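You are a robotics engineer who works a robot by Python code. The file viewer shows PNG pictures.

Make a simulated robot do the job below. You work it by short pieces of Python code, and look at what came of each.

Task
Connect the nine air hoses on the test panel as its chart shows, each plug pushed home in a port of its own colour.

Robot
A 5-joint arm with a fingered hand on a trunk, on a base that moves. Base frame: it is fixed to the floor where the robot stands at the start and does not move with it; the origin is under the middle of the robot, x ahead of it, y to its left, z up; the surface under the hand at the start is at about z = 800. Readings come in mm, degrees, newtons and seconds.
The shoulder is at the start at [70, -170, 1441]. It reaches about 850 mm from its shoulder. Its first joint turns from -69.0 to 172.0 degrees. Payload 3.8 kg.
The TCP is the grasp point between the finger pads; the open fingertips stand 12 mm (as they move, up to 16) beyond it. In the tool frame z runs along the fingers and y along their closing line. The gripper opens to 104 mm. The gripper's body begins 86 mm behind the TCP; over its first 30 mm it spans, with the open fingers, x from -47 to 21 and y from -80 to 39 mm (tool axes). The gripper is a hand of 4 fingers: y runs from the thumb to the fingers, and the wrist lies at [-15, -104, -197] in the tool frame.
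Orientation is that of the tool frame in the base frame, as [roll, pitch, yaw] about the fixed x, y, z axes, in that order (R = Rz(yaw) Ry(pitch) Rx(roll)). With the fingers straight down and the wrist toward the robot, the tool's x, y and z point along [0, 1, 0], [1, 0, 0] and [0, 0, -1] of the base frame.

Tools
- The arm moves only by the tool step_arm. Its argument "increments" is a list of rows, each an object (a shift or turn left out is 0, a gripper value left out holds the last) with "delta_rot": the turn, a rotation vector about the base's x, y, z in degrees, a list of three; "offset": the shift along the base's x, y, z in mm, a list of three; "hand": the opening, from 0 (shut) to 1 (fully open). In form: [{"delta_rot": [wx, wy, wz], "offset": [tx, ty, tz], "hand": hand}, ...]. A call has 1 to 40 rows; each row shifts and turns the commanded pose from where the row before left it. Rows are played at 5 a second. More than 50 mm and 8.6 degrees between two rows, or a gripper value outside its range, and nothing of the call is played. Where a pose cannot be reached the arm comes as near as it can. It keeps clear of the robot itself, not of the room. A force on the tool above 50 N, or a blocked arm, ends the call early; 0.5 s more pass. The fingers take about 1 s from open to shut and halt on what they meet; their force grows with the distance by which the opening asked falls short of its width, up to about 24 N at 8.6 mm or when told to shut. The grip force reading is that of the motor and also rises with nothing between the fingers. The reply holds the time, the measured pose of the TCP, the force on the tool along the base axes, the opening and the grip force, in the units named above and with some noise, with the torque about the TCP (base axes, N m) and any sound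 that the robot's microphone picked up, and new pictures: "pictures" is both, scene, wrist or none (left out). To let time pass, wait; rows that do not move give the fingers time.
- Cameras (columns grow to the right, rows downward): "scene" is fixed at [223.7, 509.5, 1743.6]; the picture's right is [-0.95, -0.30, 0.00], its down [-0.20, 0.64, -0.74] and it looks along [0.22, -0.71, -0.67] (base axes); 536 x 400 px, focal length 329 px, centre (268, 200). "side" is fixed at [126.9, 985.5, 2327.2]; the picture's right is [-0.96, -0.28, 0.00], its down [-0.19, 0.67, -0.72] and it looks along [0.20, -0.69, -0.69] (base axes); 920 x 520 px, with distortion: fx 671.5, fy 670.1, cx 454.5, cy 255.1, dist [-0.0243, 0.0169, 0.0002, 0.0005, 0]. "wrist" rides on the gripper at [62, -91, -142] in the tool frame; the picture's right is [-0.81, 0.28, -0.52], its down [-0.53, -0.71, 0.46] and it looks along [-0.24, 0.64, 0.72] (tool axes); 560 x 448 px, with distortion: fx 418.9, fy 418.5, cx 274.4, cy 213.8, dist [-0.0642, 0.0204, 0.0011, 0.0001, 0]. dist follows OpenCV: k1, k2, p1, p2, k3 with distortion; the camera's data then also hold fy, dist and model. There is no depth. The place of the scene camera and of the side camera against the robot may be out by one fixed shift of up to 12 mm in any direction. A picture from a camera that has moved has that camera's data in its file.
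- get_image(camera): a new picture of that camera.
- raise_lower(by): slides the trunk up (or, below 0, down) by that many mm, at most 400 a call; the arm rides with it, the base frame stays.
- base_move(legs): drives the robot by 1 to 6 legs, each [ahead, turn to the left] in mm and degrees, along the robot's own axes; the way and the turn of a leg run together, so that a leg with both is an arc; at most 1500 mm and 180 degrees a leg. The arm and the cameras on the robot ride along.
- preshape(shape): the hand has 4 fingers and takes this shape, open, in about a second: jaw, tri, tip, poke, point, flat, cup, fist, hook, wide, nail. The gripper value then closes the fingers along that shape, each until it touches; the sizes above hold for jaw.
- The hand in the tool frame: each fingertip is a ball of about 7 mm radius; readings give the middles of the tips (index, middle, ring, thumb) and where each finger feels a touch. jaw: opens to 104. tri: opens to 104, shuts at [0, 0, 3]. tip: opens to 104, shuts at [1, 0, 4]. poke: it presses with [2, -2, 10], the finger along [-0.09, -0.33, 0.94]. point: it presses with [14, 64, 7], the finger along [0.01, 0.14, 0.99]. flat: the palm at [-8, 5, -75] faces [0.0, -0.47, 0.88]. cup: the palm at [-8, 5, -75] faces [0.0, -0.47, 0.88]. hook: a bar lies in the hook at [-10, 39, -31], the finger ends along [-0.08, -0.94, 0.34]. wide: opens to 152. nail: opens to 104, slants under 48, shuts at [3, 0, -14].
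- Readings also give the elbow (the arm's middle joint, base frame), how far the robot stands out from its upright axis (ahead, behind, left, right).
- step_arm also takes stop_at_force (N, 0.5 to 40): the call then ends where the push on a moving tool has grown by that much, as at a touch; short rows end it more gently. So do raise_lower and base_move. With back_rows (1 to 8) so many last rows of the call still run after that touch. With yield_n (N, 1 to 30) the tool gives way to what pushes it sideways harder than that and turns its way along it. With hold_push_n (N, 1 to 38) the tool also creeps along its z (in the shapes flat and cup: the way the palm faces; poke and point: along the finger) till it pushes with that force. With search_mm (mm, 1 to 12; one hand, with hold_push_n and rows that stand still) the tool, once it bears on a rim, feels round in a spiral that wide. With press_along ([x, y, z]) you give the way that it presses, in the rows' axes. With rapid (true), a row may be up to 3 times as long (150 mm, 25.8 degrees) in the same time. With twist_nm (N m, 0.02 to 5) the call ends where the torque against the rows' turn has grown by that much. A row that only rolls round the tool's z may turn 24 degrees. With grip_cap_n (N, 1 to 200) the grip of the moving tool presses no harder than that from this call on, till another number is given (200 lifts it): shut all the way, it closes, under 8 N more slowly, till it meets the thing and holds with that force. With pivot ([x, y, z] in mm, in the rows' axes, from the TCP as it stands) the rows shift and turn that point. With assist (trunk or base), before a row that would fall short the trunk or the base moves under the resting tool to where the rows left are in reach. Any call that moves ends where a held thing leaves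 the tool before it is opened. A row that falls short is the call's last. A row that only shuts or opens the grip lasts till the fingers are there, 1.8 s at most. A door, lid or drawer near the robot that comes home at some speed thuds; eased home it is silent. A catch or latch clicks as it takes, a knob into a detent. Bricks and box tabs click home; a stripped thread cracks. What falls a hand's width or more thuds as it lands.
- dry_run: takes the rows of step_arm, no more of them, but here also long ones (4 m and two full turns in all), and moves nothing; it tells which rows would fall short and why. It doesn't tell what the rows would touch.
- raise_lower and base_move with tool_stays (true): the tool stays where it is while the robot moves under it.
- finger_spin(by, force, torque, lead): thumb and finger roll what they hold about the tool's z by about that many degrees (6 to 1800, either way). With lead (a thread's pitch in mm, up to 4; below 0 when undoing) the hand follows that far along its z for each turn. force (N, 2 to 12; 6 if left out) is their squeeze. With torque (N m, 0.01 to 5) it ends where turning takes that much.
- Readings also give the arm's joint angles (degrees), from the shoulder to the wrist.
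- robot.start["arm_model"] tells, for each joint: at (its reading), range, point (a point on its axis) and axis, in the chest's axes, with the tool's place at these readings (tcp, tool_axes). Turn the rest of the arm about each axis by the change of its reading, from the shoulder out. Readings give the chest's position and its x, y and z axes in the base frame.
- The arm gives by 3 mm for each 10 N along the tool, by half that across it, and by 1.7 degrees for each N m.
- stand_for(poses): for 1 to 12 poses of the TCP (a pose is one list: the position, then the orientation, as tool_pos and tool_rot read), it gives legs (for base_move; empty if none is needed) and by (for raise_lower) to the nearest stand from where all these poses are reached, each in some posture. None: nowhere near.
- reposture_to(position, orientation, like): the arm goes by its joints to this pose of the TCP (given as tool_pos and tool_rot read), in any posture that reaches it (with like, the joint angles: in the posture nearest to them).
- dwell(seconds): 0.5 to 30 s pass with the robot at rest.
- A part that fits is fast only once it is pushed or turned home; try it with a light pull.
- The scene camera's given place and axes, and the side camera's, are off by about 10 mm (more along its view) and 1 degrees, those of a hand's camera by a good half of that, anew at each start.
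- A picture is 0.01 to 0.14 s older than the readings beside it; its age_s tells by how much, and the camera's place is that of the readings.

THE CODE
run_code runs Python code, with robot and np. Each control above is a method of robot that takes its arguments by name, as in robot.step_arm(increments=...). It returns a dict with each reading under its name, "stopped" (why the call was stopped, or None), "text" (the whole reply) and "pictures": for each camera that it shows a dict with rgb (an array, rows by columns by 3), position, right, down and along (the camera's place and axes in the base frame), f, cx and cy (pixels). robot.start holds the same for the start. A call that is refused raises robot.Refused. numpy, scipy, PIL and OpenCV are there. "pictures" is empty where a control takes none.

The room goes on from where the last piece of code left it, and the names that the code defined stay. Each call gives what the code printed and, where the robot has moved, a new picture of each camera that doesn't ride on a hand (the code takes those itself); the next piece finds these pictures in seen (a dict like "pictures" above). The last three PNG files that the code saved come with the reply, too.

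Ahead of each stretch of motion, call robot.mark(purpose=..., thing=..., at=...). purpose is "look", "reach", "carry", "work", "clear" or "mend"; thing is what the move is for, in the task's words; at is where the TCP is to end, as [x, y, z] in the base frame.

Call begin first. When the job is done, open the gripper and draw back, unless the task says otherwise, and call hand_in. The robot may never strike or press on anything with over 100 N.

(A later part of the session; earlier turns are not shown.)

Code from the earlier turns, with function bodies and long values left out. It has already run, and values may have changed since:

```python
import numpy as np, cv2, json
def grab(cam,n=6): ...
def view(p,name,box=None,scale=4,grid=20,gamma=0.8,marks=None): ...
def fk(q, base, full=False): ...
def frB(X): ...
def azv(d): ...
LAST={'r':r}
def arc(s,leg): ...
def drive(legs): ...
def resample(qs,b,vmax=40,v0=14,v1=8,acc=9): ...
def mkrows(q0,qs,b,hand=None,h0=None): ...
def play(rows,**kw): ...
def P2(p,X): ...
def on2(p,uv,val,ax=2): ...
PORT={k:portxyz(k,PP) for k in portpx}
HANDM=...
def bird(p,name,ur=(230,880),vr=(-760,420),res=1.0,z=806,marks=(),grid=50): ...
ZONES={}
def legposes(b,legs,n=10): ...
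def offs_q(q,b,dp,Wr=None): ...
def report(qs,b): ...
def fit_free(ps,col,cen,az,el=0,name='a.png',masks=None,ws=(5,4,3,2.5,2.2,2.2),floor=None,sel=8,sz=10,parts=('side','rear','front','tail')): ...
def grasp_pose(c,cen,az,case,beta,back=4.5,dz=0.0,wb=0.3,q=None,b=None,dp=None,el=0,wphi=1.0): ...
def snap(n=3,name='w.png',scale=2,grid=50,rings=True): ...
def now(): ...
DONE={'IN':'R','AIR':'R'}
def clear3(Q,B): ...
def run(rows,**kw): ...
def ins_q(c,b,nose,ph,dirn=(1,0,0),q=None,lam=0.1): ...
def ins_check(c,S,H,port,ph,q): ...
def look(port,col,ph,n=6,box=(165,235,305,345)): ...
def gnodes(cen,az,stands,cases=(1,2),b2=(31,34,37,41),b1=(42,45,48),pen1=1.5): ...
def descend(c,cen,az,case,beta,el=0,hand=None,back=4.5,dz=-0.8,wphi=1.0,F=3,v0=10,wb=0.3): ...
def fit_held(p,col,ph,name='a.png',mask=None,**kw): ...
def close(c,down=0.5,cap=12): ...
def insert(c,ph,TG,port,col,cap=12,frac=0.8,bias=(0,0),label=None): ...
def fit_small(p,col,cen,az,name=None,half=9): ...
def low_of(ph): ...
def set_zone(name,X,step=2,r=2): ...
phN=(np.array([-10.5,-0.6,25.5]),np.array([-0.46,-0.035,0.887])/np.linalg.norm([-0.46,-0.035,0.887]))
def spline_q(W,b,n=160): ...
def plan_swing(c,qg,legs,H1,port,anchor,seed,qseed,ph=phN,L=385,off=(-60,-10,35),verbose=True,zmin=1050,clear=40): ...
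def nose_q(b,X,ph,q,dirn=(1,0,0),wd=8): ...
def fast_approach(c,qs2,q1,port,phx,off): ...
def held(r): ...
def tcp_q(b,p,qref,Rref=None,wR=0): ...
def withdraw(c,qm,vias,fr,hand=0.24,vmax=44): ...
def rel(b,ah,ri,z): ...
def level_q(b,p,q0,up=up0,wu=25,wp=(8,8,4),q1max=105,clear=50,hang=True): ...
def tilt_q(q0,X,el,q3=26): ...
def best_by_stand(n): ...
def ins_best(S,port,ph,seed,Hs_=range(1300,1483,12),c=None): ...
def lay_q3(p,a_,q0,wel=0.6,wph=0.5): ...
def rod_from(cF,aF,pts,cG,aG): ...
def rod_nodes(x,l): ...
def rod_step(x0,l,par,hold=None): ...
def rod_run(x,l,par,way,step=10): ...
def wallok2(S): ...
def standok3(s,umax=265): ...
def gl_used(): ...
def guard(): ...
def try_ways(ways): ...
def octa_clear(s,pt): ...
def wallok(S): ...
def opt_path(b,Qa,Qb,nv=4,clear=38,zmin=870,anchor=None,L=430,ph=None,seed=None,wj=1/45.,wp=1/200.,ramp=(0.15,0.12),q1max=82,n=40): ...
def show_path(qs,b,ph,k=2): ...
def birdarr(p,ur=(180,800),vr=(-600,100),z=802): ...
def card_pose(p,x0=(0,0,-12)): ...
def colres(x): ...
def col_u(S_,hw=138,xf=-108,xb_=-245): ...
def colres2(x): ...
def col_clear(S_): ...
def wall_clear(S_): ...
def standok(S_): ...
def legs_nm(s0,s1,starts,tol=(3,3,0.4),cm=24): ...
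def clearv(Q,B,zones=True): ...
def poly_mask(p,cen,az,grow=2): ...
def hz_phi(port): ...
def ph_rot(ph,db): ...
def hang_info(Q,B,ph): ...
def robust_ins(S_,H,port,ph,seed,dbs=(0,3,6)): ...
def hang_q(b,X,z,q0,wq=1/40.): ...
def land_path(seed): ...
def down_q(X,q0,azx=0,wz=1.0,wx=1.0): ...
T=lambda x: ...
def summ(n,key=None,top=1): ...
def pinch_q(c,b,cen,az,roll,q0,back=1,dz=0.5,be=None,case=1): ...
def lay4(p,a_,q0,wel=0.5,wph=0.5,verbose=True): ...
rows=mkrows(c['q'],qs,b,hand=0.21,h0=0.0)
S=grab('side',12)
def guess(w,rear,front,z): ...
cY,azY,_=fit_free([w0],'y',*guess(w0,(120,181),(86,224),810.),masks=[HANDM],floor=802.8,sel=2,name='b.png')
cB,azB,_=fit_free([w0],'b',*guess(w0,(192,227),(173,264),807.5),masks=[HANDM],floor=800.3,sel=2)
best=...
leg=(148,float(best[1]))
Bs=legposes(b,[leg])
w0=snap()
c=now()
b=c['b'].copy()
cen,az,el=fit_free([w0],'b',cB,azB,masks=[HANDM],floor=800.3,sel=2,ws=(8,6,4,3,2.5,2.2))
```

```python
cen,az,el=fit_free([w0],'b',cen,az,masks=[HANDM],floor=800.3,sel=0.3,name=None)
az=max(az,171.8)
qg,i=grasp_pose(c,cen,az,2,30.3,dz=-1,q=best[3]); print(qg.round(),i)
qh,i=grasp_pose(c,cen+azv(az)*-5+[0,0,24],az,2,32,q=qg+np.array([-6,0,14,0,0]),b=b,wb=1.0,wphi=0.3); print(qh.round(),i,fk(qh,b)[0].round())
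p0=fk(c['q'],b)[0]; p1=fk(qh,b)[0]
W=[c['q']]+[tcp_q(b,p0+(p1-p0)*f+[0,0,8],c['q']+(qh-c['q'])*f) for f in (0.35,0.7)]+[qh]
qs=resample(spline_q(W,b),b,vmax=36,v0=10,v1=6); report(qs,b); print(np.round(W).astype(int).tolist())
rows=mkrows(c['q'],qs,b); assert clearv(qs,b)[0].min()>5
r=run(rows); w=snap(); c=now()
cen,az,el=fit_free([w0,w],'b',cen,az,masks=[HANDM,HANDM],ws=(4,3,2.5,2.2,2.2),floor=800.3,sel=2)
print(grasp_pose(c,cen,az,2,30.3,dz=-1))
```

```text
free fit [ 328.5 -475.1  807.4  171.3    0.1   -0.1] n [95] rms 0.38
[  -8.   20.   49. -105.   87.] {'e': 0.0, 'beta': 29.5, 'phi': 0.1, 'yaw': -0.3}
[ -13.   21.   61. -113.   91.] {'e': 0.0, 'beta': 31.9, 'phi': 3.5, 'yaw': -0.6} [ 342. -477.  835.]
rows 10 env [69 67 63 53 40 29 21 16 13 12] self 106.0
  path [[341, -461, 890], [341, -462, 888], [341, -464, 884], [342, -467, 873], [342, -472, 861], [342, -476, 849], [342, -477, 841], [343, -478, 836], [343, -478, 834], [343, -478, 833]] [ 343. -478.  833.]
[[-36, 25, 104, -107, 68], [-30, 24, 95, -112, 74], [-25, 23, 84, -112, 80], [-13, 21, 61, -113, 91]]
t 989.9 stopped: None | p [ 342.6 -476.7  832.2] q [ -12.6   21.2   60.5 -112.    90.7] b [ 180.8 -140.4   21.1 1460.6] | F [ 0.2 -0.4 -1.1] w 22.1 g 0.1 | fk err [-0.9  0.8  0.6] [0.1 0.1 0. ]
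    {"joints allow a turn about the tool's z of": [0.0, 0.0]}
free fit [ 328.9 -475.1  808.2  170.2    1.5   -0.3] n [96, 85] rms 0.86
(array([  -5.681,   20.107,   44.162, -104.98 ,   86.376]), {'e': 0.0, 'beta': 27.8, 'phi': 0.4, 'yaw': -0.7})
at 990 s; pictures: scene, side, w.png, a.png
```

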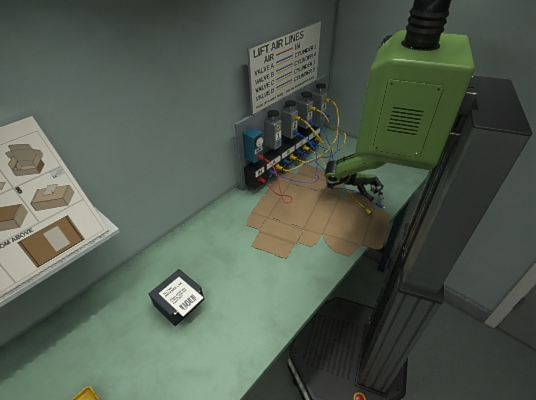

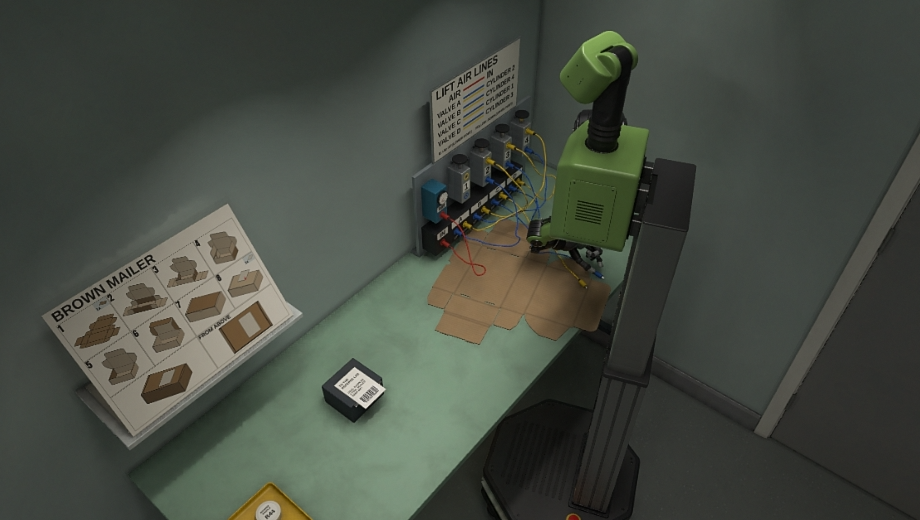

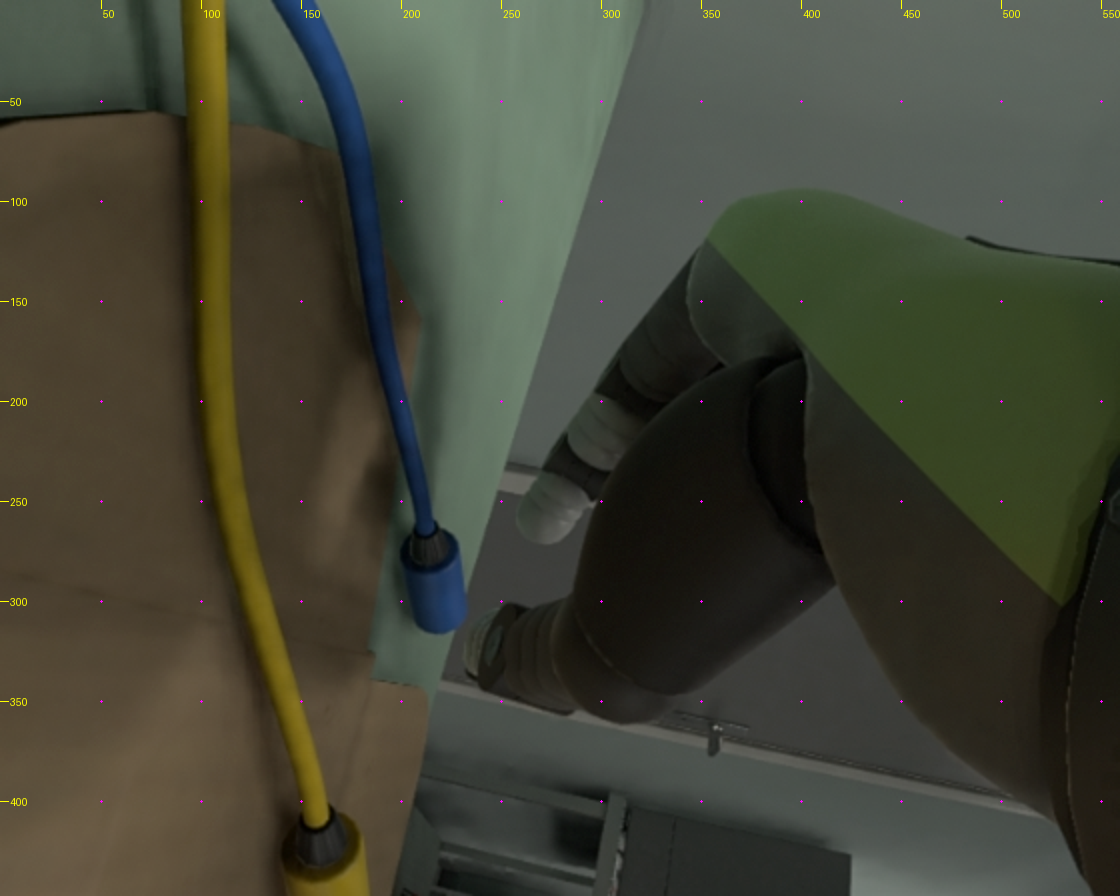

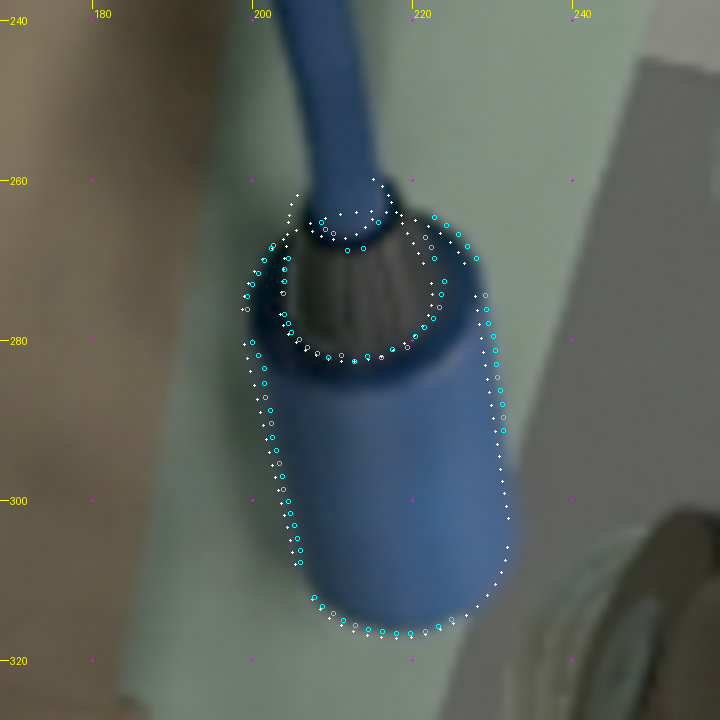

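```python
cen=np.array([329.0,-475.0,808.6]); az=172.0; b=c['b'].copy()
qg,i=grasp_pose(c,cen,az,2,30.3,dz=-0.6); print(qg.round(),i)
port='1b'; q0,e=ins_q(c,b,PORT[port],phN,q=[-12,25,105,-55,-110]); ins_check(c,b,b[3],port,phN,q0)
qa,e=ins_q(c,b,PORT[port]+[-24,0,2],phN,q=q0); qb_,e2=ins_q(c,b,PORT[port]+[-60,3,8],phN,q=qa,lam=0.3); print(qa.round(),e,qb_.round(),e2)
ql=offs_q(qg,b,[6,-1,14])
path=opt_path(b,[qg,ql],[qb_,qa],nv=4,clear=36,zmin=880,anchor=np.array([640,-470,850.]),L=290,ph=phN)
qs=resample(path,b,vmax=42,v0=8,v1=6); print(len(qs)); show_path(qs,b,phN)
```

```text
[  -8.   20.   50. -106.   87.] {'e': 0.0, 'beta': 29.8, 'phi': 0.1, 'yaw': -0.2}
1460.6 [ -19.   27.  111.  -53. -101.] [ -14.   26.  106.  -54. -105.] [ -10.   26.  103.  -55. -107.] e 0.0 0.0 phi 59.4 62.9 dir [ 0. -0.] [ 0. -0.] [-0.  0.] clear [24.0, 36.0, 139.0, 146.0]
[ -18.   27.  110.  -54. -102.] 0.003125997237990872 [-25.  29. 117. -53. -97.] 0.050534386140223715
cost 3.12 [[-20, 33, 82, -107, 45], [-24, 29, 98, -90, 2], [-29, 28, 112, -75, -36], [-30, 27, 119, -63, -70]]
36
[[  -9   20   51 -107   88  338 -474  815  170   -2  -10   15   42   98]
 [ -12   23   60 -111   82  355 -493  838  175   -1  -10   37   33   92]
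 [ -15   28   69 -111   69  379 -524  866 -175    1  -10   61   36   80]
 [ -18   31   76 -110   56  402 -543  888 -163    2   -9   79   36   78]
 [ -20   33   82 -107   44  421 -549  902 -151    3   -9   89   40   84]
 [ -22   33   88 -104   32  437 -541  905 -140    1   -8   89   53   95]
 [ -23   32   92  -99   21  451 -523  899 -129   -3   -8   82   45  107]
 [ -23   30   96  -94   11  465 -498  891 -117   -8   -7   74   42  122]
 [ -24   29   99  -89    0  481 -474  886 -105  -14   -6   71   43  137]
 [ -26   28  103  -84  -12  498 -458  890  -92  -18   -6   77   45  151]
 [ -28   28  107  -80  -23  516 -445  899  -78  -20   -6   87   48  165]
 [ -29   28  111  -75  -35  535 -430  911  -64  -20   -6   99   51  178]
 [ -30   28  115  -71  -47  553 -410  923  -49  -19   -7  111   55  190]
 [ -31   27  117  -66  -60  575 -388  937  -35  -17   -7  124   63  199]
 [ -30   27  119  -62  -72  602 -368  955  -22  -12   -7  140   80  203]
 [ -29   28  120  -57  -84  634 -352  977  -10   -6   -6  144   72  200]
 [ -26   29  117  -53  -96  675 -343  996    0   -1   -6  109   59  185]
 [ -19   28  111  -54 -102  712 -345  992    0    0   -5   72   48  161]]
at 990 s; pictures: none, as the robot has not moved
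```

```python
path=opt_path(b,[qg,ql],[qb_,qa],nv=4,clear=36,zmin=925,anchor=np.array([640,-470,850.]),L=290,ph=phN,ramp=(0.25,0.12))
qs=resample(path,b,vmax=42,v0=8,v1=6); print(len(qs)); show_path(qs,b,phN,k=3); pathB=path.copy()
c,w=descend(c,cen,az,2,30.3,hand=0.205,back=4.5,dz=-0.6,F=3)
view(w,'a.png',(215,235,305,345),8,grid=10)
print(P2(w,cen-13*azv(az)))
```

```text
cost 3.29 [[-24, 36, 89, -107, 52], [-31, 35, 110, -89, 14], [-35, 36, 120, -72, -25], [-33, 33, 122, -60, -65]]
35
[[  -9   20   51 -108   88  338 -474  815  170   -2  -10   15   42   98]
 [ -15   26   67 -111   77  373 -516  856  180   -3  -10   54   29   85]
 [ -21   34   83 -109   60  419 -553  902 -161   -3  -10   97   42   87]
 [ -26   37   95 -105   44  450 -550  926 -142   -4   -9  117   59  112]
 [ -29   37  104  -97   29  471 -519  927 -125   -9   -8  117   40  139]
 [ -31   35  110  -89   13  493 -482  925 -106  -16   -8  115   40  163]
 [ -33   35  116  -81   -4  518 -458  936  -85  -19   -8  127   46  182]
 [ -35   36  120  -73  -22  545 -438  951  -64  -19   -7  142   65  196]
 [ -35   36  122  -66  -42  574 -411  965  -42  -15   -7  153   71  204]
 [ -33   33  122  -60  -65  609 -379  977  -23  -10   -7  160   77  205]
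 [ -29   30  120  -54  -89  654 -349  994   -5   -2   -6  129   69  195]
 [ -19   27  111  -54 -102  712 -345  992    0    0   -5   72   47  162]]
{'e': 0.0, 'beta': 29.8, 'phi': 0.1, 'yaw': -0.2} [10.0, 41.0, 96.0, 125.0]
t 991.4 stopped: None | p [ 335.1 -476.8  808.9] q [  -8.6   20.1   49.8 -105.8   87.7] b [ 180.7 -140.4   21.1 1460.6] | F [-0.4  0.2 -0.2] w 22.1 g 0.1 | fk err [-0.6 -0.5 -0.8] [ 0.1 -0.   0. ]
    {"joints allow a turn about the tool's z of": [0.0, 0.0]}
[263.857 276.939]
at 991 s; pictures: scene, side, a.png
```

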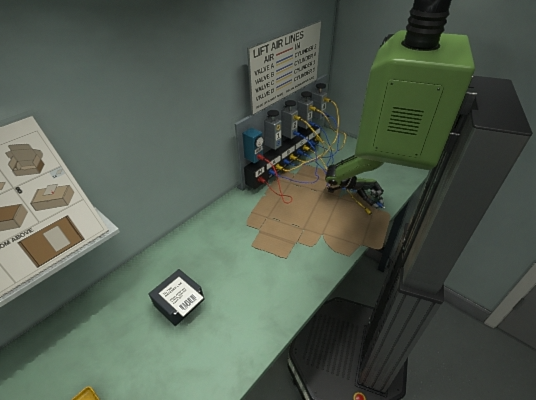

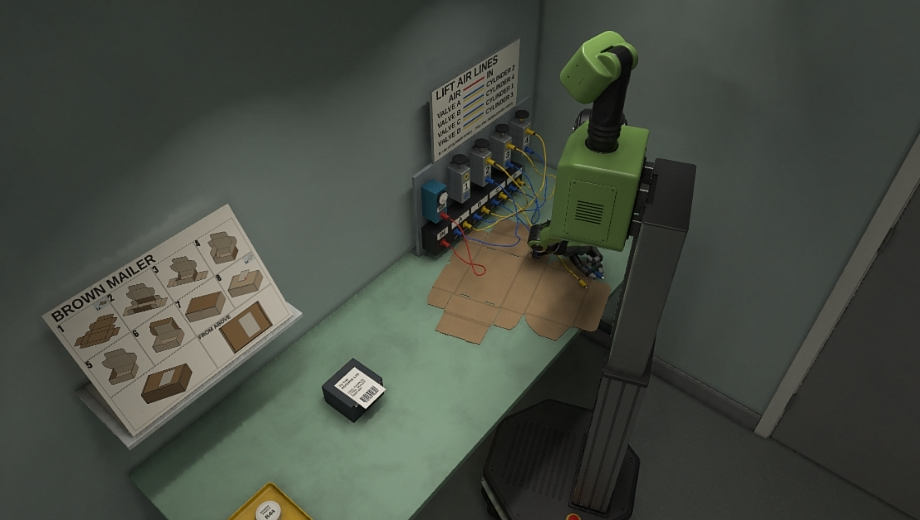

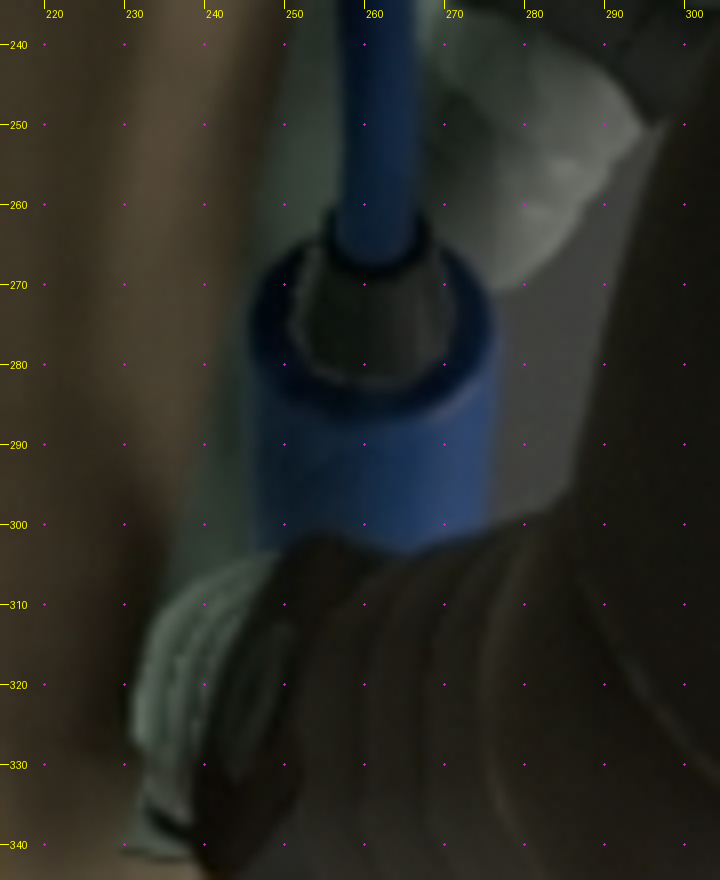

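```python
c,w=close(c,down=-0.1,cap=12); r=LAST['r']
yg=(r['fingertips'][0][1]+r['fingertips'][3][1])/2
ph=fit_held(w,'b',phN,ygrip=yg); print(ph,low_of(ph))
```

```text
t 993.5 stopped: None | p [ 334.7 -476.9  809.3] q [  -8.7   20.1   50.  -105.9   87.7] b [ 180.5 -140.3   21.1 1460.6] | F [-0.4  0.5  1.9] w 11.0 g 12.7 | fk err [-0.7 -0.8 -0.7] [-0.1 -0.   0. ]
    {'mean force': [-0.12, 0.0, 0.74], 'touch': [[2.4, 8.4, 4.4], None, None, [-0.1, -5.7, 2.9]], "joints allow a turn about the tool's z of": [0.0, 0.0]}
   tips [1.0, 11.5, 3.4] [0.3, -13.0, 2.6]
held n 62 rms 0.63 dr -0.3 | ahead 1.3 low -1.0 y -0.8 beta -32.0 yaw -1.4 nose [-12.5  -1.3  23.1]
(array([-12.55 ,  -1.304,  23.104]), array([-0.529, -0.024,  0.848])) -0.8245671267688361
at 994 s; pictures: scene, side, a.png
```

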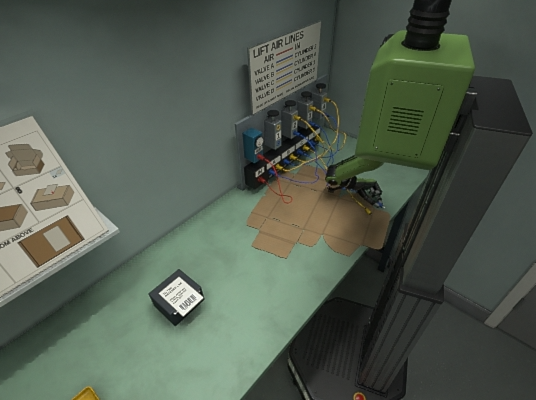

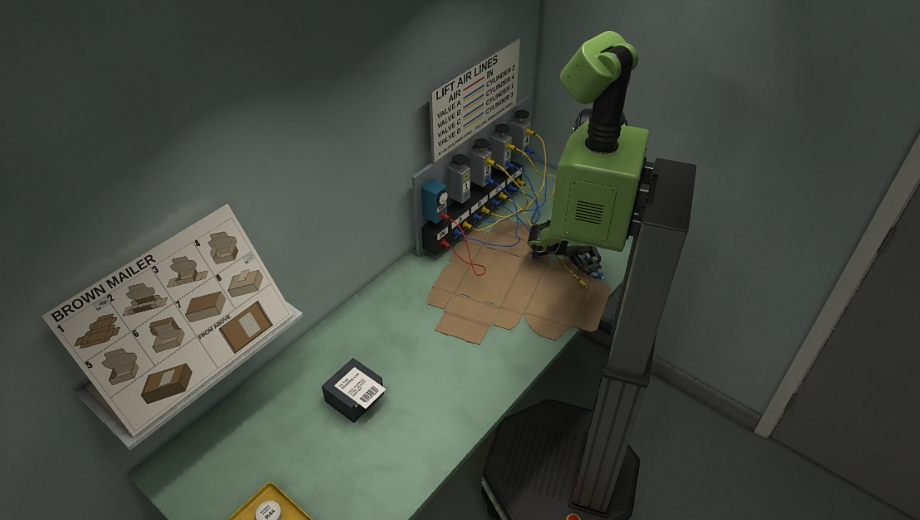

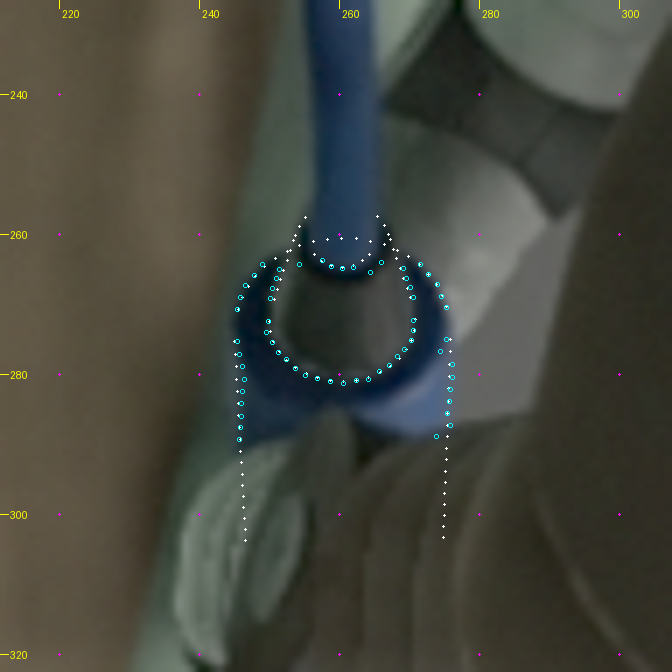

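```python
b=c['b'].copy(); ph=fit_held(w,'b',phN,ygrip=0.3,name=None); d_=np.array([-np.sin(np.radians(30.5)),-0.027,np.cos(np.radians(30.5))]); phx=(ph[0]+[0.9,0,0.6],d_/np.linalg.norm(d_))
q0,e=ins_q(c,b,PORT[port],phx,q=[-14,26,106,-54,-105]); qa,e=ins_q(c,b,PORT[port]+[-24,0,2],phx,q=q0); qb_,e2=ins_q(c,b,PORT[port]+[-60,3,8],phx,q=qa,lam=0.3)
ql=offs_q(c['q'],b,[6,-1,13])
W=[c['q'],ql,[-24,36,89,-107,52],[-31,35,110,-89,14],[-35,36,120,-72,-25],[-33,33,122,-60,-65],qb_,qa]
qs=resample(spline_q(W,b),b,vmax=45,v0=8,v1=6); env=clearv(qs,b)[0]; assert env[4:].min()>22 and e<0.5,(env,e)
robot.mark(purpose='carry',thing='blue plug of the valve C hose to cylinder 1 lower port',at=list(frB(fk(qa,b)[0])))
r=play(mkrows(c['q'],qs,b))
if held(r):
    c,w,ph,TG=look(port,'b',phx,n=3); print(low_of(ph),r['fingertips'][0],r['fingertips'][3])
```

```text
held n 63 rms 0.66 dr -0.2 | ahead 2.8 low -0.6 y 0.3 beta -31.9 yaw -1.4 nose [-13.1  -0.3  24.6]
t 1000.5 stopped: None | p [ 715.4 -345.7  992.5] q [ -16.9   26.6  110.7  -57.1 -100.5] b [ 180.8 -140.2   21.1 1460.6] | F [-0.4  0.2 -0.1] w 9.3 g 12.1 | fk err [-1.8 -0.8  0.7] [ 0.1  0.  -0.1]
    {'touch': [[1.3, 8.4, 3.8], None, None, [2.9, -6.0, 3.3]], "joints allow a turn about the tool's z of": [20.0, 0.0]}
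rings ['Ab', 'Ay', 'Bb', 'By', '1b', '2b'] [ 1.33  0.19 -0.9   0.11  0.1   0.01] max res 0.2
held n 65 rms 0.78 dr -0.1 | ahead 2.6 low 1.2 y 1.2 beta -30.1 yaw -2.2 nose [-10.7   0.2  25.8]
TG [-0.1  0.1  0. ] nose-port [-23.5  -0.4   0.2] dir [-0.5  0.1] rear [-58.7  -0.1   0.1]
1.3682097378046778 [3.0, 12.5, 3.4] [3.4, -10.5, 3.0]
at 1001 s; pictures: scene, side, a.png
```

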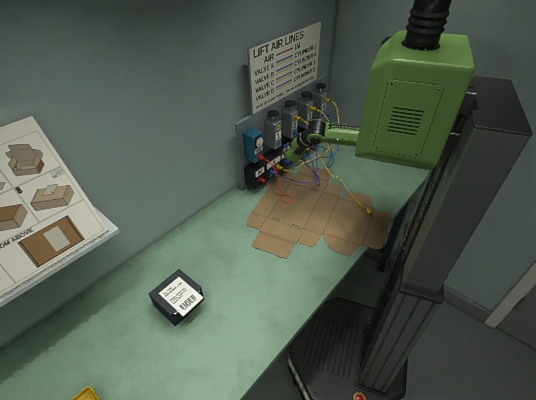

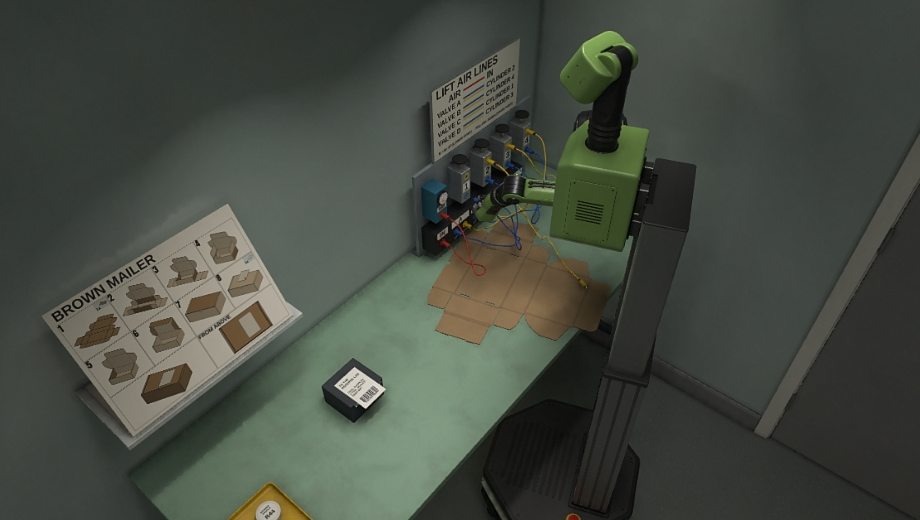

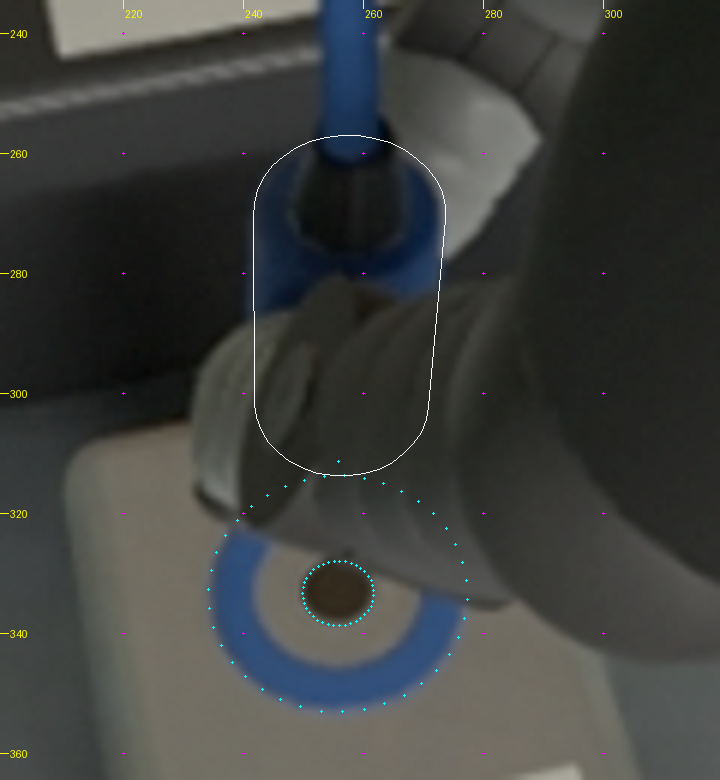

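```python
c,w,ph,TG,ok=insert(c,ph,TG,port,'b',cap=12,frac=0.9,label='blue plug into cylinder 1 lower port'); print(ok)
```

```text
end q [ -11.   25.  105.  -58. -105.] dir [-0.  0.]
t 1003.5 stopped: stopped in row 11: the force on the tool changed by as much as was asked; the commanded pose now lies on the row's line, as far along as the tool got | p [ 741.9 -346.5  991.5] q [ -11.9   25.6  106.2  -58.1 -104.1] b [ 180.2 -140.4   21.1 1460.6] | F [-0.7  0.4 -1.1] w 11.3 g 11.5 | fk err [-1.3 -1.1  0.4] [ 0.  0. -0.]
    {'touch': [[2.0, 6.9, 2.9], None, None, [-0.2, -7.0, 2.3]], "joints allow a turn about the tool's z of": [0.0, 0.0], 'stopped in row 11': "the force on the tool changed by as much as was asked; the commanded pose now lies on the row's line, as far along as the tool got"}
rings ['Ab', 'Ay', 'Bb', 'By', '2b'] [ 0.75  0.93 -0.74  0.06  0.03 -0.06] max res 0.2
held n 67 rms 0.52 dr -0.0 | ahead 4.8 low 0.4 y 1.0 beta -29.6 yaw -0.8 nose [-12.3   0.6  27.4]
TG [-0. -0.  0.] nose-port [ 4.6  0.4 -0.5] dir [-0.2 -1.5] rear [-30.6   0.5   0.4]
t 1005.5 stopped: None | p [ 750.5 -345.3  990.9] q [ -10.1   25.1  104.3  -58.5 -105.7] b [ 177.3 -140.1   21.1 1460.3] | F [-10.2   1.7  -2.1] w 10.4 g 17.8 | fk err [ 1.7 -0.1  2.3] [ 0.  -0.2  0. ]
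    {'touch': [[1.0, 7.4, 4.0], None, None, [2.1, -6.4, 3.2]], "joints allow a turn about the tool's z of": [0.0, 0.0], 'heard': 'snap'}
rings ['Ay', 'Bb', 'By', '2b'] [ 1.53  0.51 -0.33  0.02 -0.04 -0.01] max res 0.1
held n 65 rms 0.46 dr -0.0 | ahead 1.5 low 0.5 y 0.9 beta -29.4 yaw -1.7 nose [-10.5   0.3  24.6]
SNAP nose [ 9.8  0.4 -1.1]
t 1006.8 stopped: None | p [ 748.8 -345.4  990.5] q [ -11.    25.4  105.2  -58.  -105.3] b [ 179.8 -140.1   21.1 1461.1] | F [ 2.5  0.3 -2.6] w 9.1 g 17.7 | fk err [ 0.7 -0.5 -0.5] [-0.  0.  0.]
    {'mean force': [2.23, -0.78, -2.36], 'touch': [[1.1, 7.8, 4.0], None, None, [0.7, -6.3, 3.6]], "joints allow a turn about the tool's z of": [0.0, 0.0]}
rings ['Ab', 'Ay', 'Bb', 'By', '2b'] [ 1.84  0.58 -1.14  0.04  0.01 -0.04] max res 0.2
held n 64 rms 0.39 dr -0.1 | ahead 3.1 low 0.4 y 1.0 beta -29.8 yaw -1.6 nose [-11.5   0.3  25.9]
PULL [ 2.4  0.2 -2.4] nose [ 9.8  0.7 -0.8]
True
at 1007 s; pictures: scene, side, a.png
```

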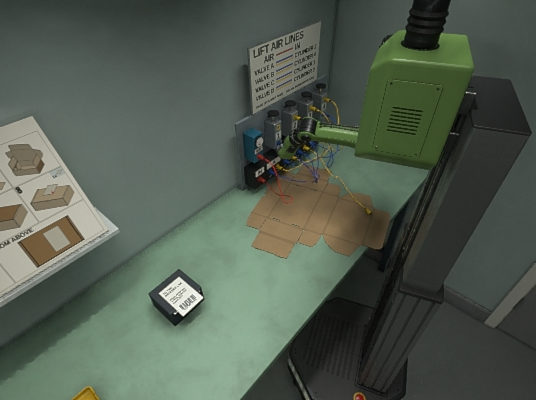

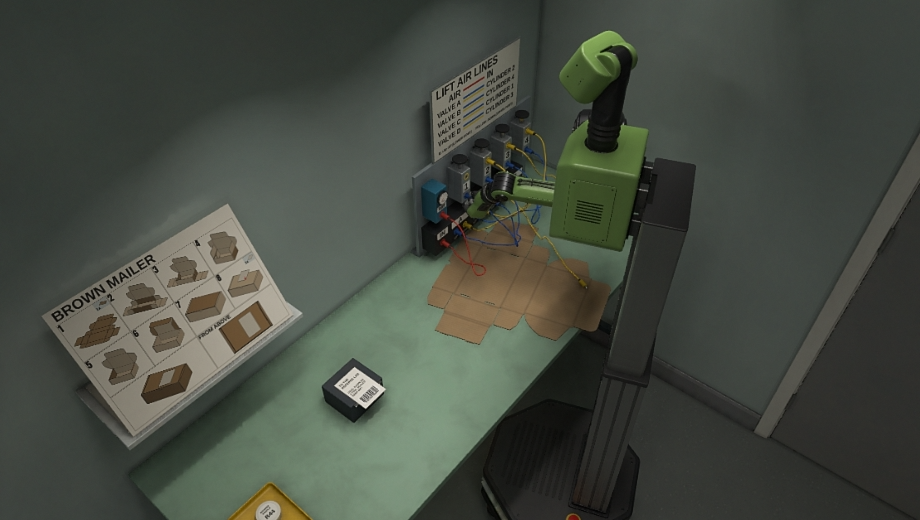

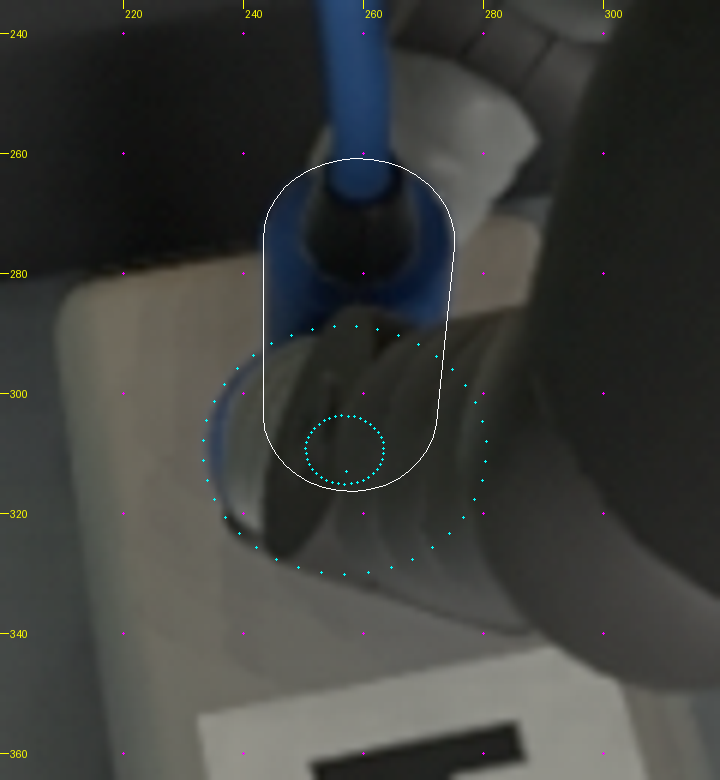

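```python
DONE['1b']='B1'
S=grab('side',16); Sc=grab('scene',16); w=snap(n=4)
view(S,'a.png',(420,130,630,300),5.5,grid=20)
view(Sc,'b.png',(240,100,400,230),7,grid=20)
fit_small(S,'y',cY,azY); fit_small(Sc,'y',cY,azY,half=7)
```

```text
rings ['Ab', 'Ay', 'Bb', 'By', '2b'] [ 1.83  0.58 -1.14  0.04  0.01 -0.04] max res 0.2
small fit [ 346.1 -408.8  157.7] 4.663
small fit [ 346.  -407.8  155.1] 4.052
at 1007 s; pictures: w.png, a.png, b.png
```

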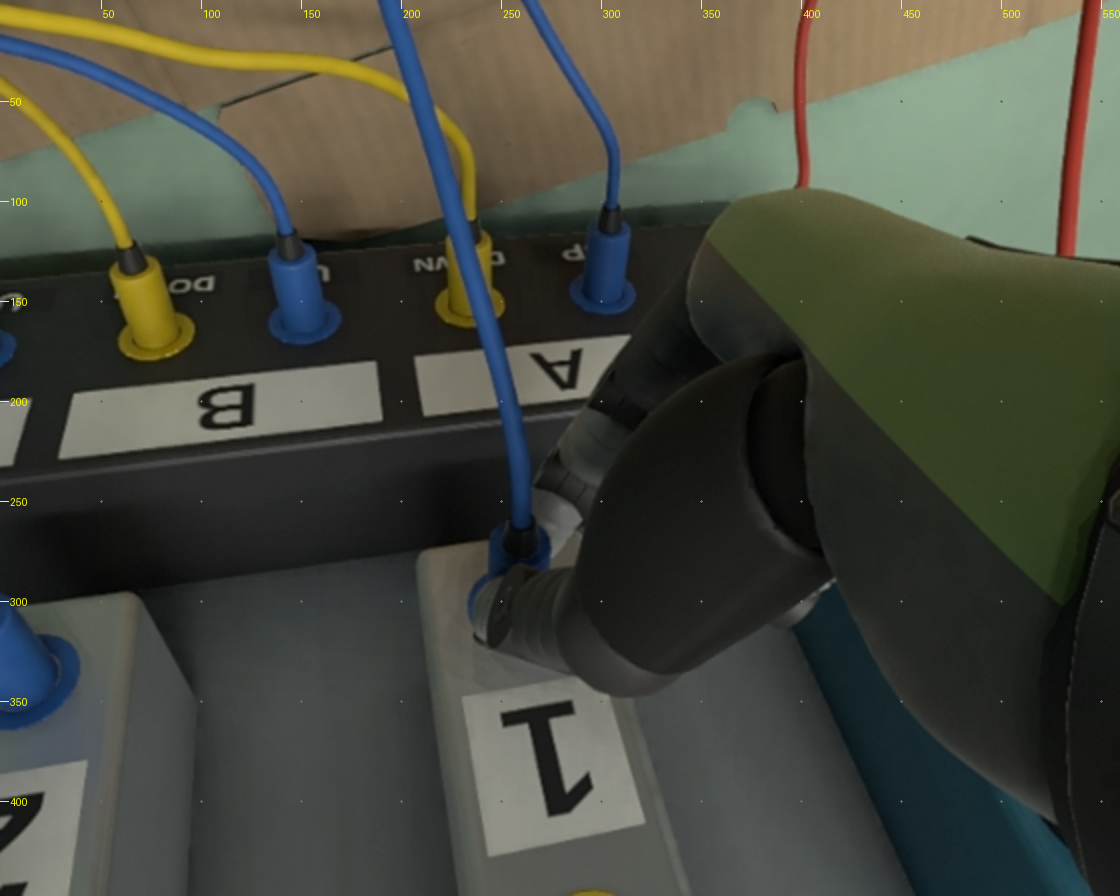

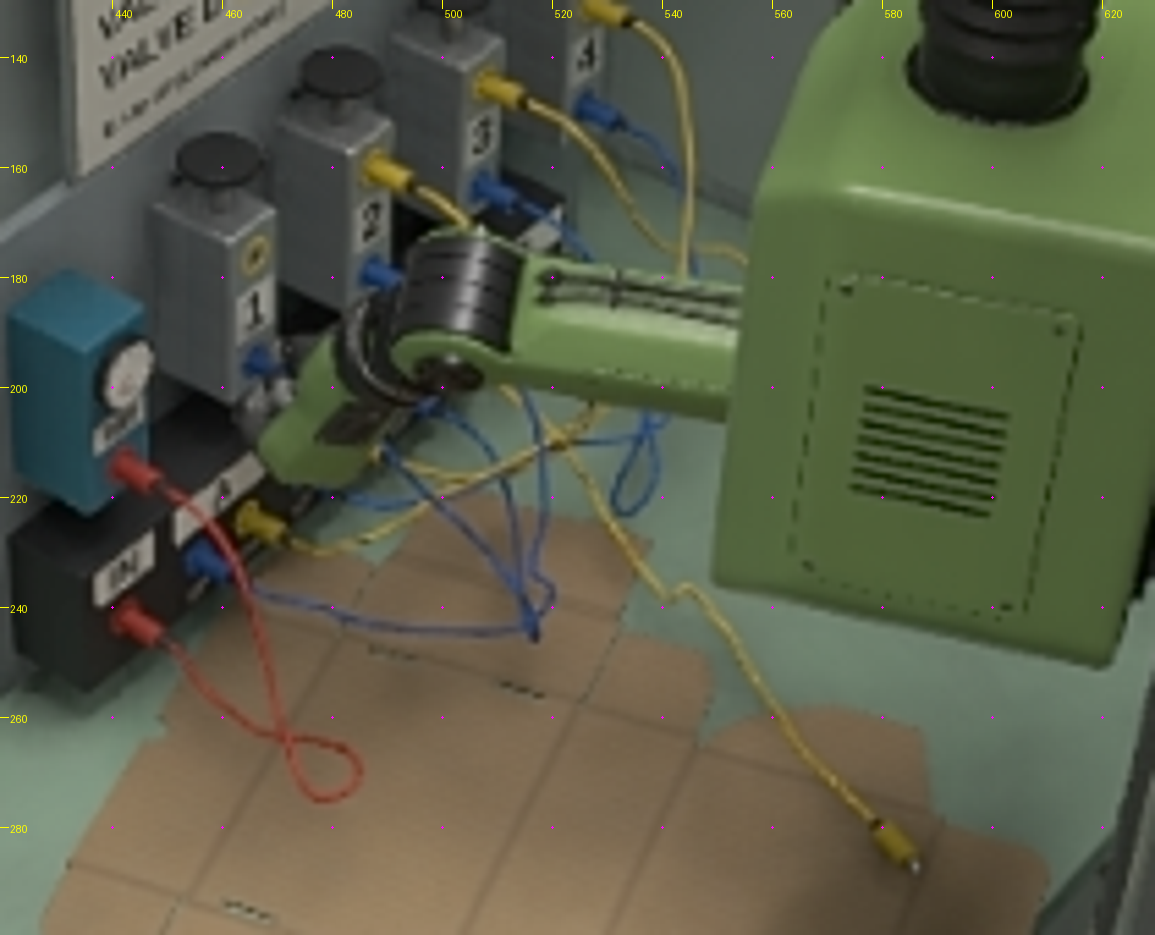

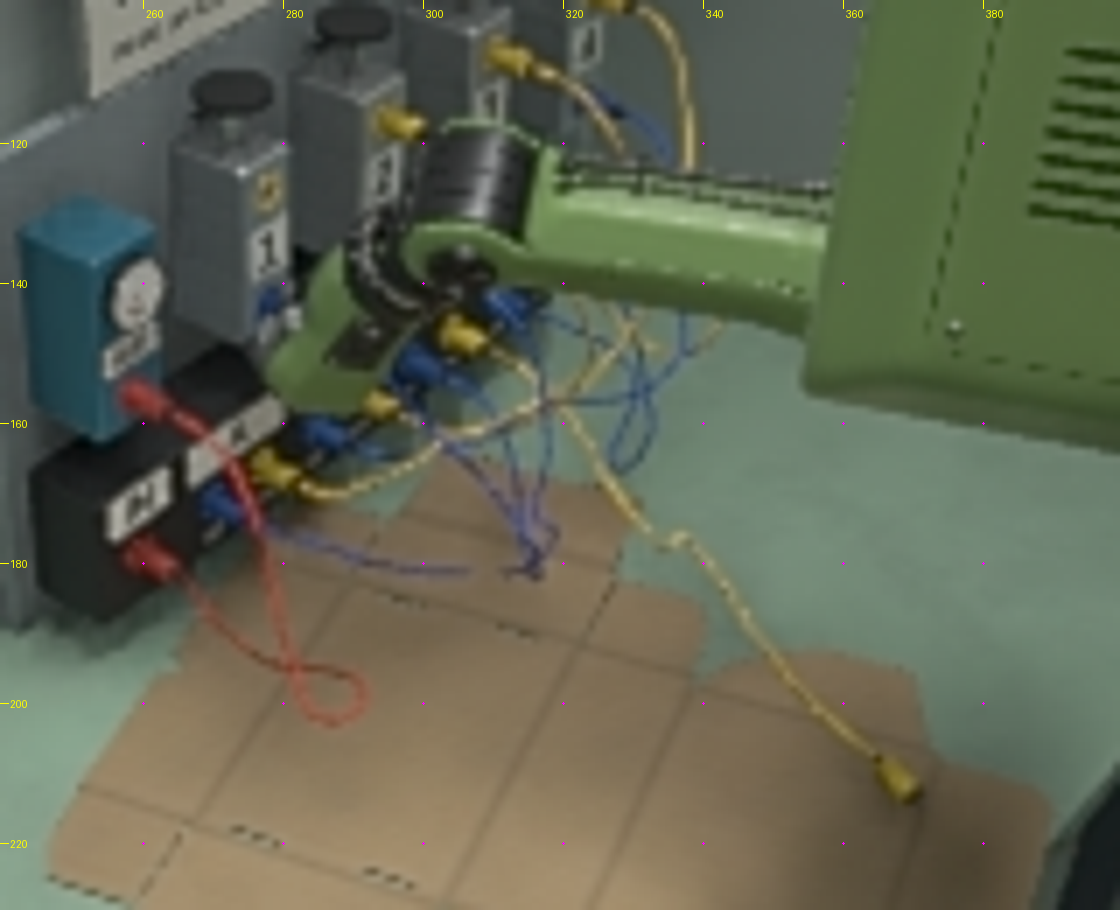

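```python
for px_ in [(490,212),(497,219),(503,225),(513,237)]:
    print(px_,[(v_,on2(S,px_,v_,ax=1).round().tolist(),P2(w,on2(S,px_,v_,ax=1)).round().tolist()) for v_ in (-355,-370,-385,-400)])
g=np.array([(u,v,p) for u in range(100,265,8) for v in range(-200,101,10) for p in np.arange(-10,30,1)],float); g=g[standok(g)]; print(len(g))
nG=gnodes(cY,azY,g,cases=(2,),b2=(30,)); print(len(nG['S']))
c=now(); b=c['b'].copy()
d=nG['S'][:,:2]-b[:2]; m=np.radians((nG['S'][:,2]+b[2])/2); la=-d[:,0]*np.sin(m)+d[:,1]*np.cos(m); al=d[:,0]*np.cos(m)+d[:,1]*np.sin(m)
for i in np.argsort(nG['cs']+abs(la)/25)[:20]: print(nG['S'][i],nG['H'][i],nG['Q'][i].round(),nG['cs'][i].round(2),col_clear(nG['S'][i]).round(),'along',al[i].round(),'lat',la[i].round())
```

```text
(490, 212) [(-355, [675.0, -355.0, 961.0], [229.0, 103.0]), (-370, [686.0, -370.0, 945.0], [186.0, 109.0]), (-385, [697.0, -385.0, 930.0], [151.0, 114.0]), (-400, [708.0, -400.0, 914.0], [122.0, 119.0])]
(497, 219) [(-355, [646.0, -355.0, 947.0], [222.0, 8.0]), (-370, [657.0, -370.0, 931.0], [177.0, 23.0]), (-385, [668.0, -385.0, 916.0], [141.0, 35.0]), (-400, [678.0, -400.0, 900.0], [111.0, 46.0])]
(503, 225) [(-355, [622.0, -355.0, 936.0], [215.0, -84.0]), (-370, [633.0, -370.0, 920.0], [169.0, -59.0]), (-385, [643.0, -385.0, 904.0], [131.0, -39.0]), (-400, [653.0, -400.0, 888.0], [100.0, -23.0])]
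(513, 237) [(-355, [581.0, -355.0, 908.0], [199.0, -265.0]), (-370, [591.0, -370.0, 891.0], [152.0, -220.0]), (-385, [601.0, -385.0, 875.0], [114.0, -185.0]), (-400, [611.0, -400.0, 859.0], [83.0, -155.0])]
23698
216
[260. -80.   8.] 1476.0 [  -5.   18.   47. -107.   90.] 0.8 33.0 along 93.0 lat 38.0
[ 212. -100.   11.] 1476.0 [   1.   17.   40. -107.   91.] 1.36 55.0 along 42.0 lat 30.0
[228. -90.  10.] 1476.0 [  -1.   18.   42. -106.   90.] 1.19 54.0 along 60.0 lat 35.0
[ 196. -110.   12.] 1476.0 [   4.   17.   37. -107.   91.] 1.65 56.0 along 24.0 lat 24.0
[244. -80.   9.] 1476.0 [  -3.   18.   44. -106.   90.] 1.1 47.0 along 78.0 lat 41.0
[220. -90.  10.] 1476.0 [   1.   18.   40. -106.   90.] 1.41 62.0 along 52.0 lat 38.0
[ 204. -100.   11.] 1476.0 [   3.   17.   37. -106.   91.] 1.67 63.0 along 34.0 lat 32.0
[260. -70.   8.] 1476.0 [  -5.   19.   45. -106.   89.] 1.05 33.0 along 95.0 lat 48.0
[236. -80.   9.] 1476.0 [  -1.   18.   42. -106.   90.] 1.27 55.0 along 70.0 lat 43.0
[212. -90.  11.] 1476.0 [   2.   18.   38. -105.   90.] 1.73 67.0 along 45.0 lat 39.0
[228. -80.  10.] 1476.0 [  -0.   18.   40. -105.   89.] 1.52 60.0 along 63.0 lat 45.0
[244. -70.   9.] 1476.0 [  -2.   19.   42. -105.   89.] 1.4 47.0 along 80.0 lat 51.0
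[260. -60.   8.] 1476.0 [  -4.   19.   44. -104.   88.] 1.34 33.0 along 98.0 lat 57.0
[244. -60.   8.] 1468.0 [  -3.   20.   45. -107.   88.] 1.21 49.0 along 82.0 lat 61.0
[220. -80.  10.] 1476.0 [   1.   18.   38. -105.   89.] 1.8 68.0 along 55.0 lat 47.0
[204. -80.  10.] 1468.0 [   3.   19.   39. -107.   89.] 1.67 84.0 along 39.0 lat 51.0
[236. -70.   9.] 1476.0 [  -1.   19.   40. -105.   89.] 1.61 55.0 along 72.0 lat 53.0
[220. -70.   9.] 1468.0 [   1.   19.   41. -107.   88.] 1.47 71.0 along 57.0 lat 57.0
[252. -60.   8.] 1476.0 [  -3.   19.   42. -104.   88.] 1.51 41.0 along 90.0 lat 59.0
[236. -60.   8.] 1468.0 [  -1.   20.   43. -106.   88.] 1.37 57.0 along 75.0 lat 63.0
at 1007 s; pictures: none, as the robot has not moved
```

```python
X=np.array([[733,-347,987],[705,-349,979],[675,-357,959],[649,-364,938],[628,-372,917],[595,-380,878],[583,-388,852],[590,-402,840],[630,-450,850],[680,-480,862],[733,-494,871.]])
Xi=np.array([np.interp(np.linspace(0,len(X)-1,21),np.arange(len(X)),X[:,j]) for j in range(3)]).T; set_zone('h1b',Xi,step=2,r=3); ZONES['p1b']=([733,-355,979],[768,-339,995])
print(P2(S,X).round().tolist())
for a in (40,60,80,90):
    best=None
    for t in np.arange(-18,-6,0.5):
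        s=arc(b[:3],(a,t))
        if not standok(s): continue
        for H in (1476,1484):
            qg,i=grasp_pose(c,cY,azY,2,30.3,q=np.array([-3,18,44,-106,90.]),b=np.r_[s,H],dz=-1); sc=abs(i['beta']-30.3)*0.5+abs(i['phi'])+abs(i['yaw'])+i['e']+max(0,-107-qg[3])*0.3
            if best is None or sc<best[0]: best=(round(sc,2),a,float(t),H,s.round(1),qg.round(),i,float(col_clear(s).round()),[float(x[0].round()) for x in clear3(qg,np.r_[s,H])])
    print(best)
for st in ((250,-75,8.6),(240,-85,9.3)):
    L=legs_nm(b,st,[[(40,15),(50,-27)],[(-30,20),(110,-30)]]); 
    for H in (1476,): print(robust_ins(st,H,'1y',phN,[-18,30,112,-60,-115],dbs=(0,3)).round(1).tolist())
```

```text
[[474.0, 200.0], [481.0, 205.0], [490.0, 212.0], [498.0, 219.0], [504.0, 226.0], [514.0, 238.0], [518.0, 244.0], [518.0, 244.0], [517.0, 229.0], [511.0, 215.0], [501.0, 205.0]]
(0.05, 40, -9.5, 1484, array([ 218.1, -128.9,   11.6]), array([   1.,   14.,   38., -105.,   94.]), {'e': 0.0, 'beta': 30.2, 'phi': 0.0, 'yaw': -0.0}, 31.0, [13.0, 7.0, 50.0, 110.0])
(np.float64(2.46), 60, -12.0, 1476, array([ 237.6, -124.5,    9.1]), array([  -4.,   14.,   49., -109.,   94.]), {'e': 0.0, 'beta': 31.5, 'phi': -0.4, 'yaw': 0.9}, 18.0, [14.0, 10.0, 56.0, 112.0])
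None
None
14.3 [(-231.5, 77.91), (340.9, -90.17)] [253.6 -77.7   8.8] col 23.0 wall 206.0
14.3 [(-231.5, 77.92), (340.9, -90.18)] [253.6 -77.7   8.8] col 23.0 wall 206.0
[[68.4, 70.0, 0.0, 44.6, 119.3], [66.9, 68.2, 0.0, 45.9, 119.3]]
14.6 [(-231.5, 77.91), (324.9, -89.46)] [243.9 -87.9   9.5] col 23.0 wall 206.0
14.6 [(-231.5, 77.91), (324.9, -89.46)] [243.9 -87.9   9.5] col 23.0 wall 206.0
[[67.7, 69.2, 0.0, 44.9, 118.4], [66.1, 67.4, 0.0, 46.3, 118.4]]
at 1007 s; pictures: none, as the robot has not moved
```

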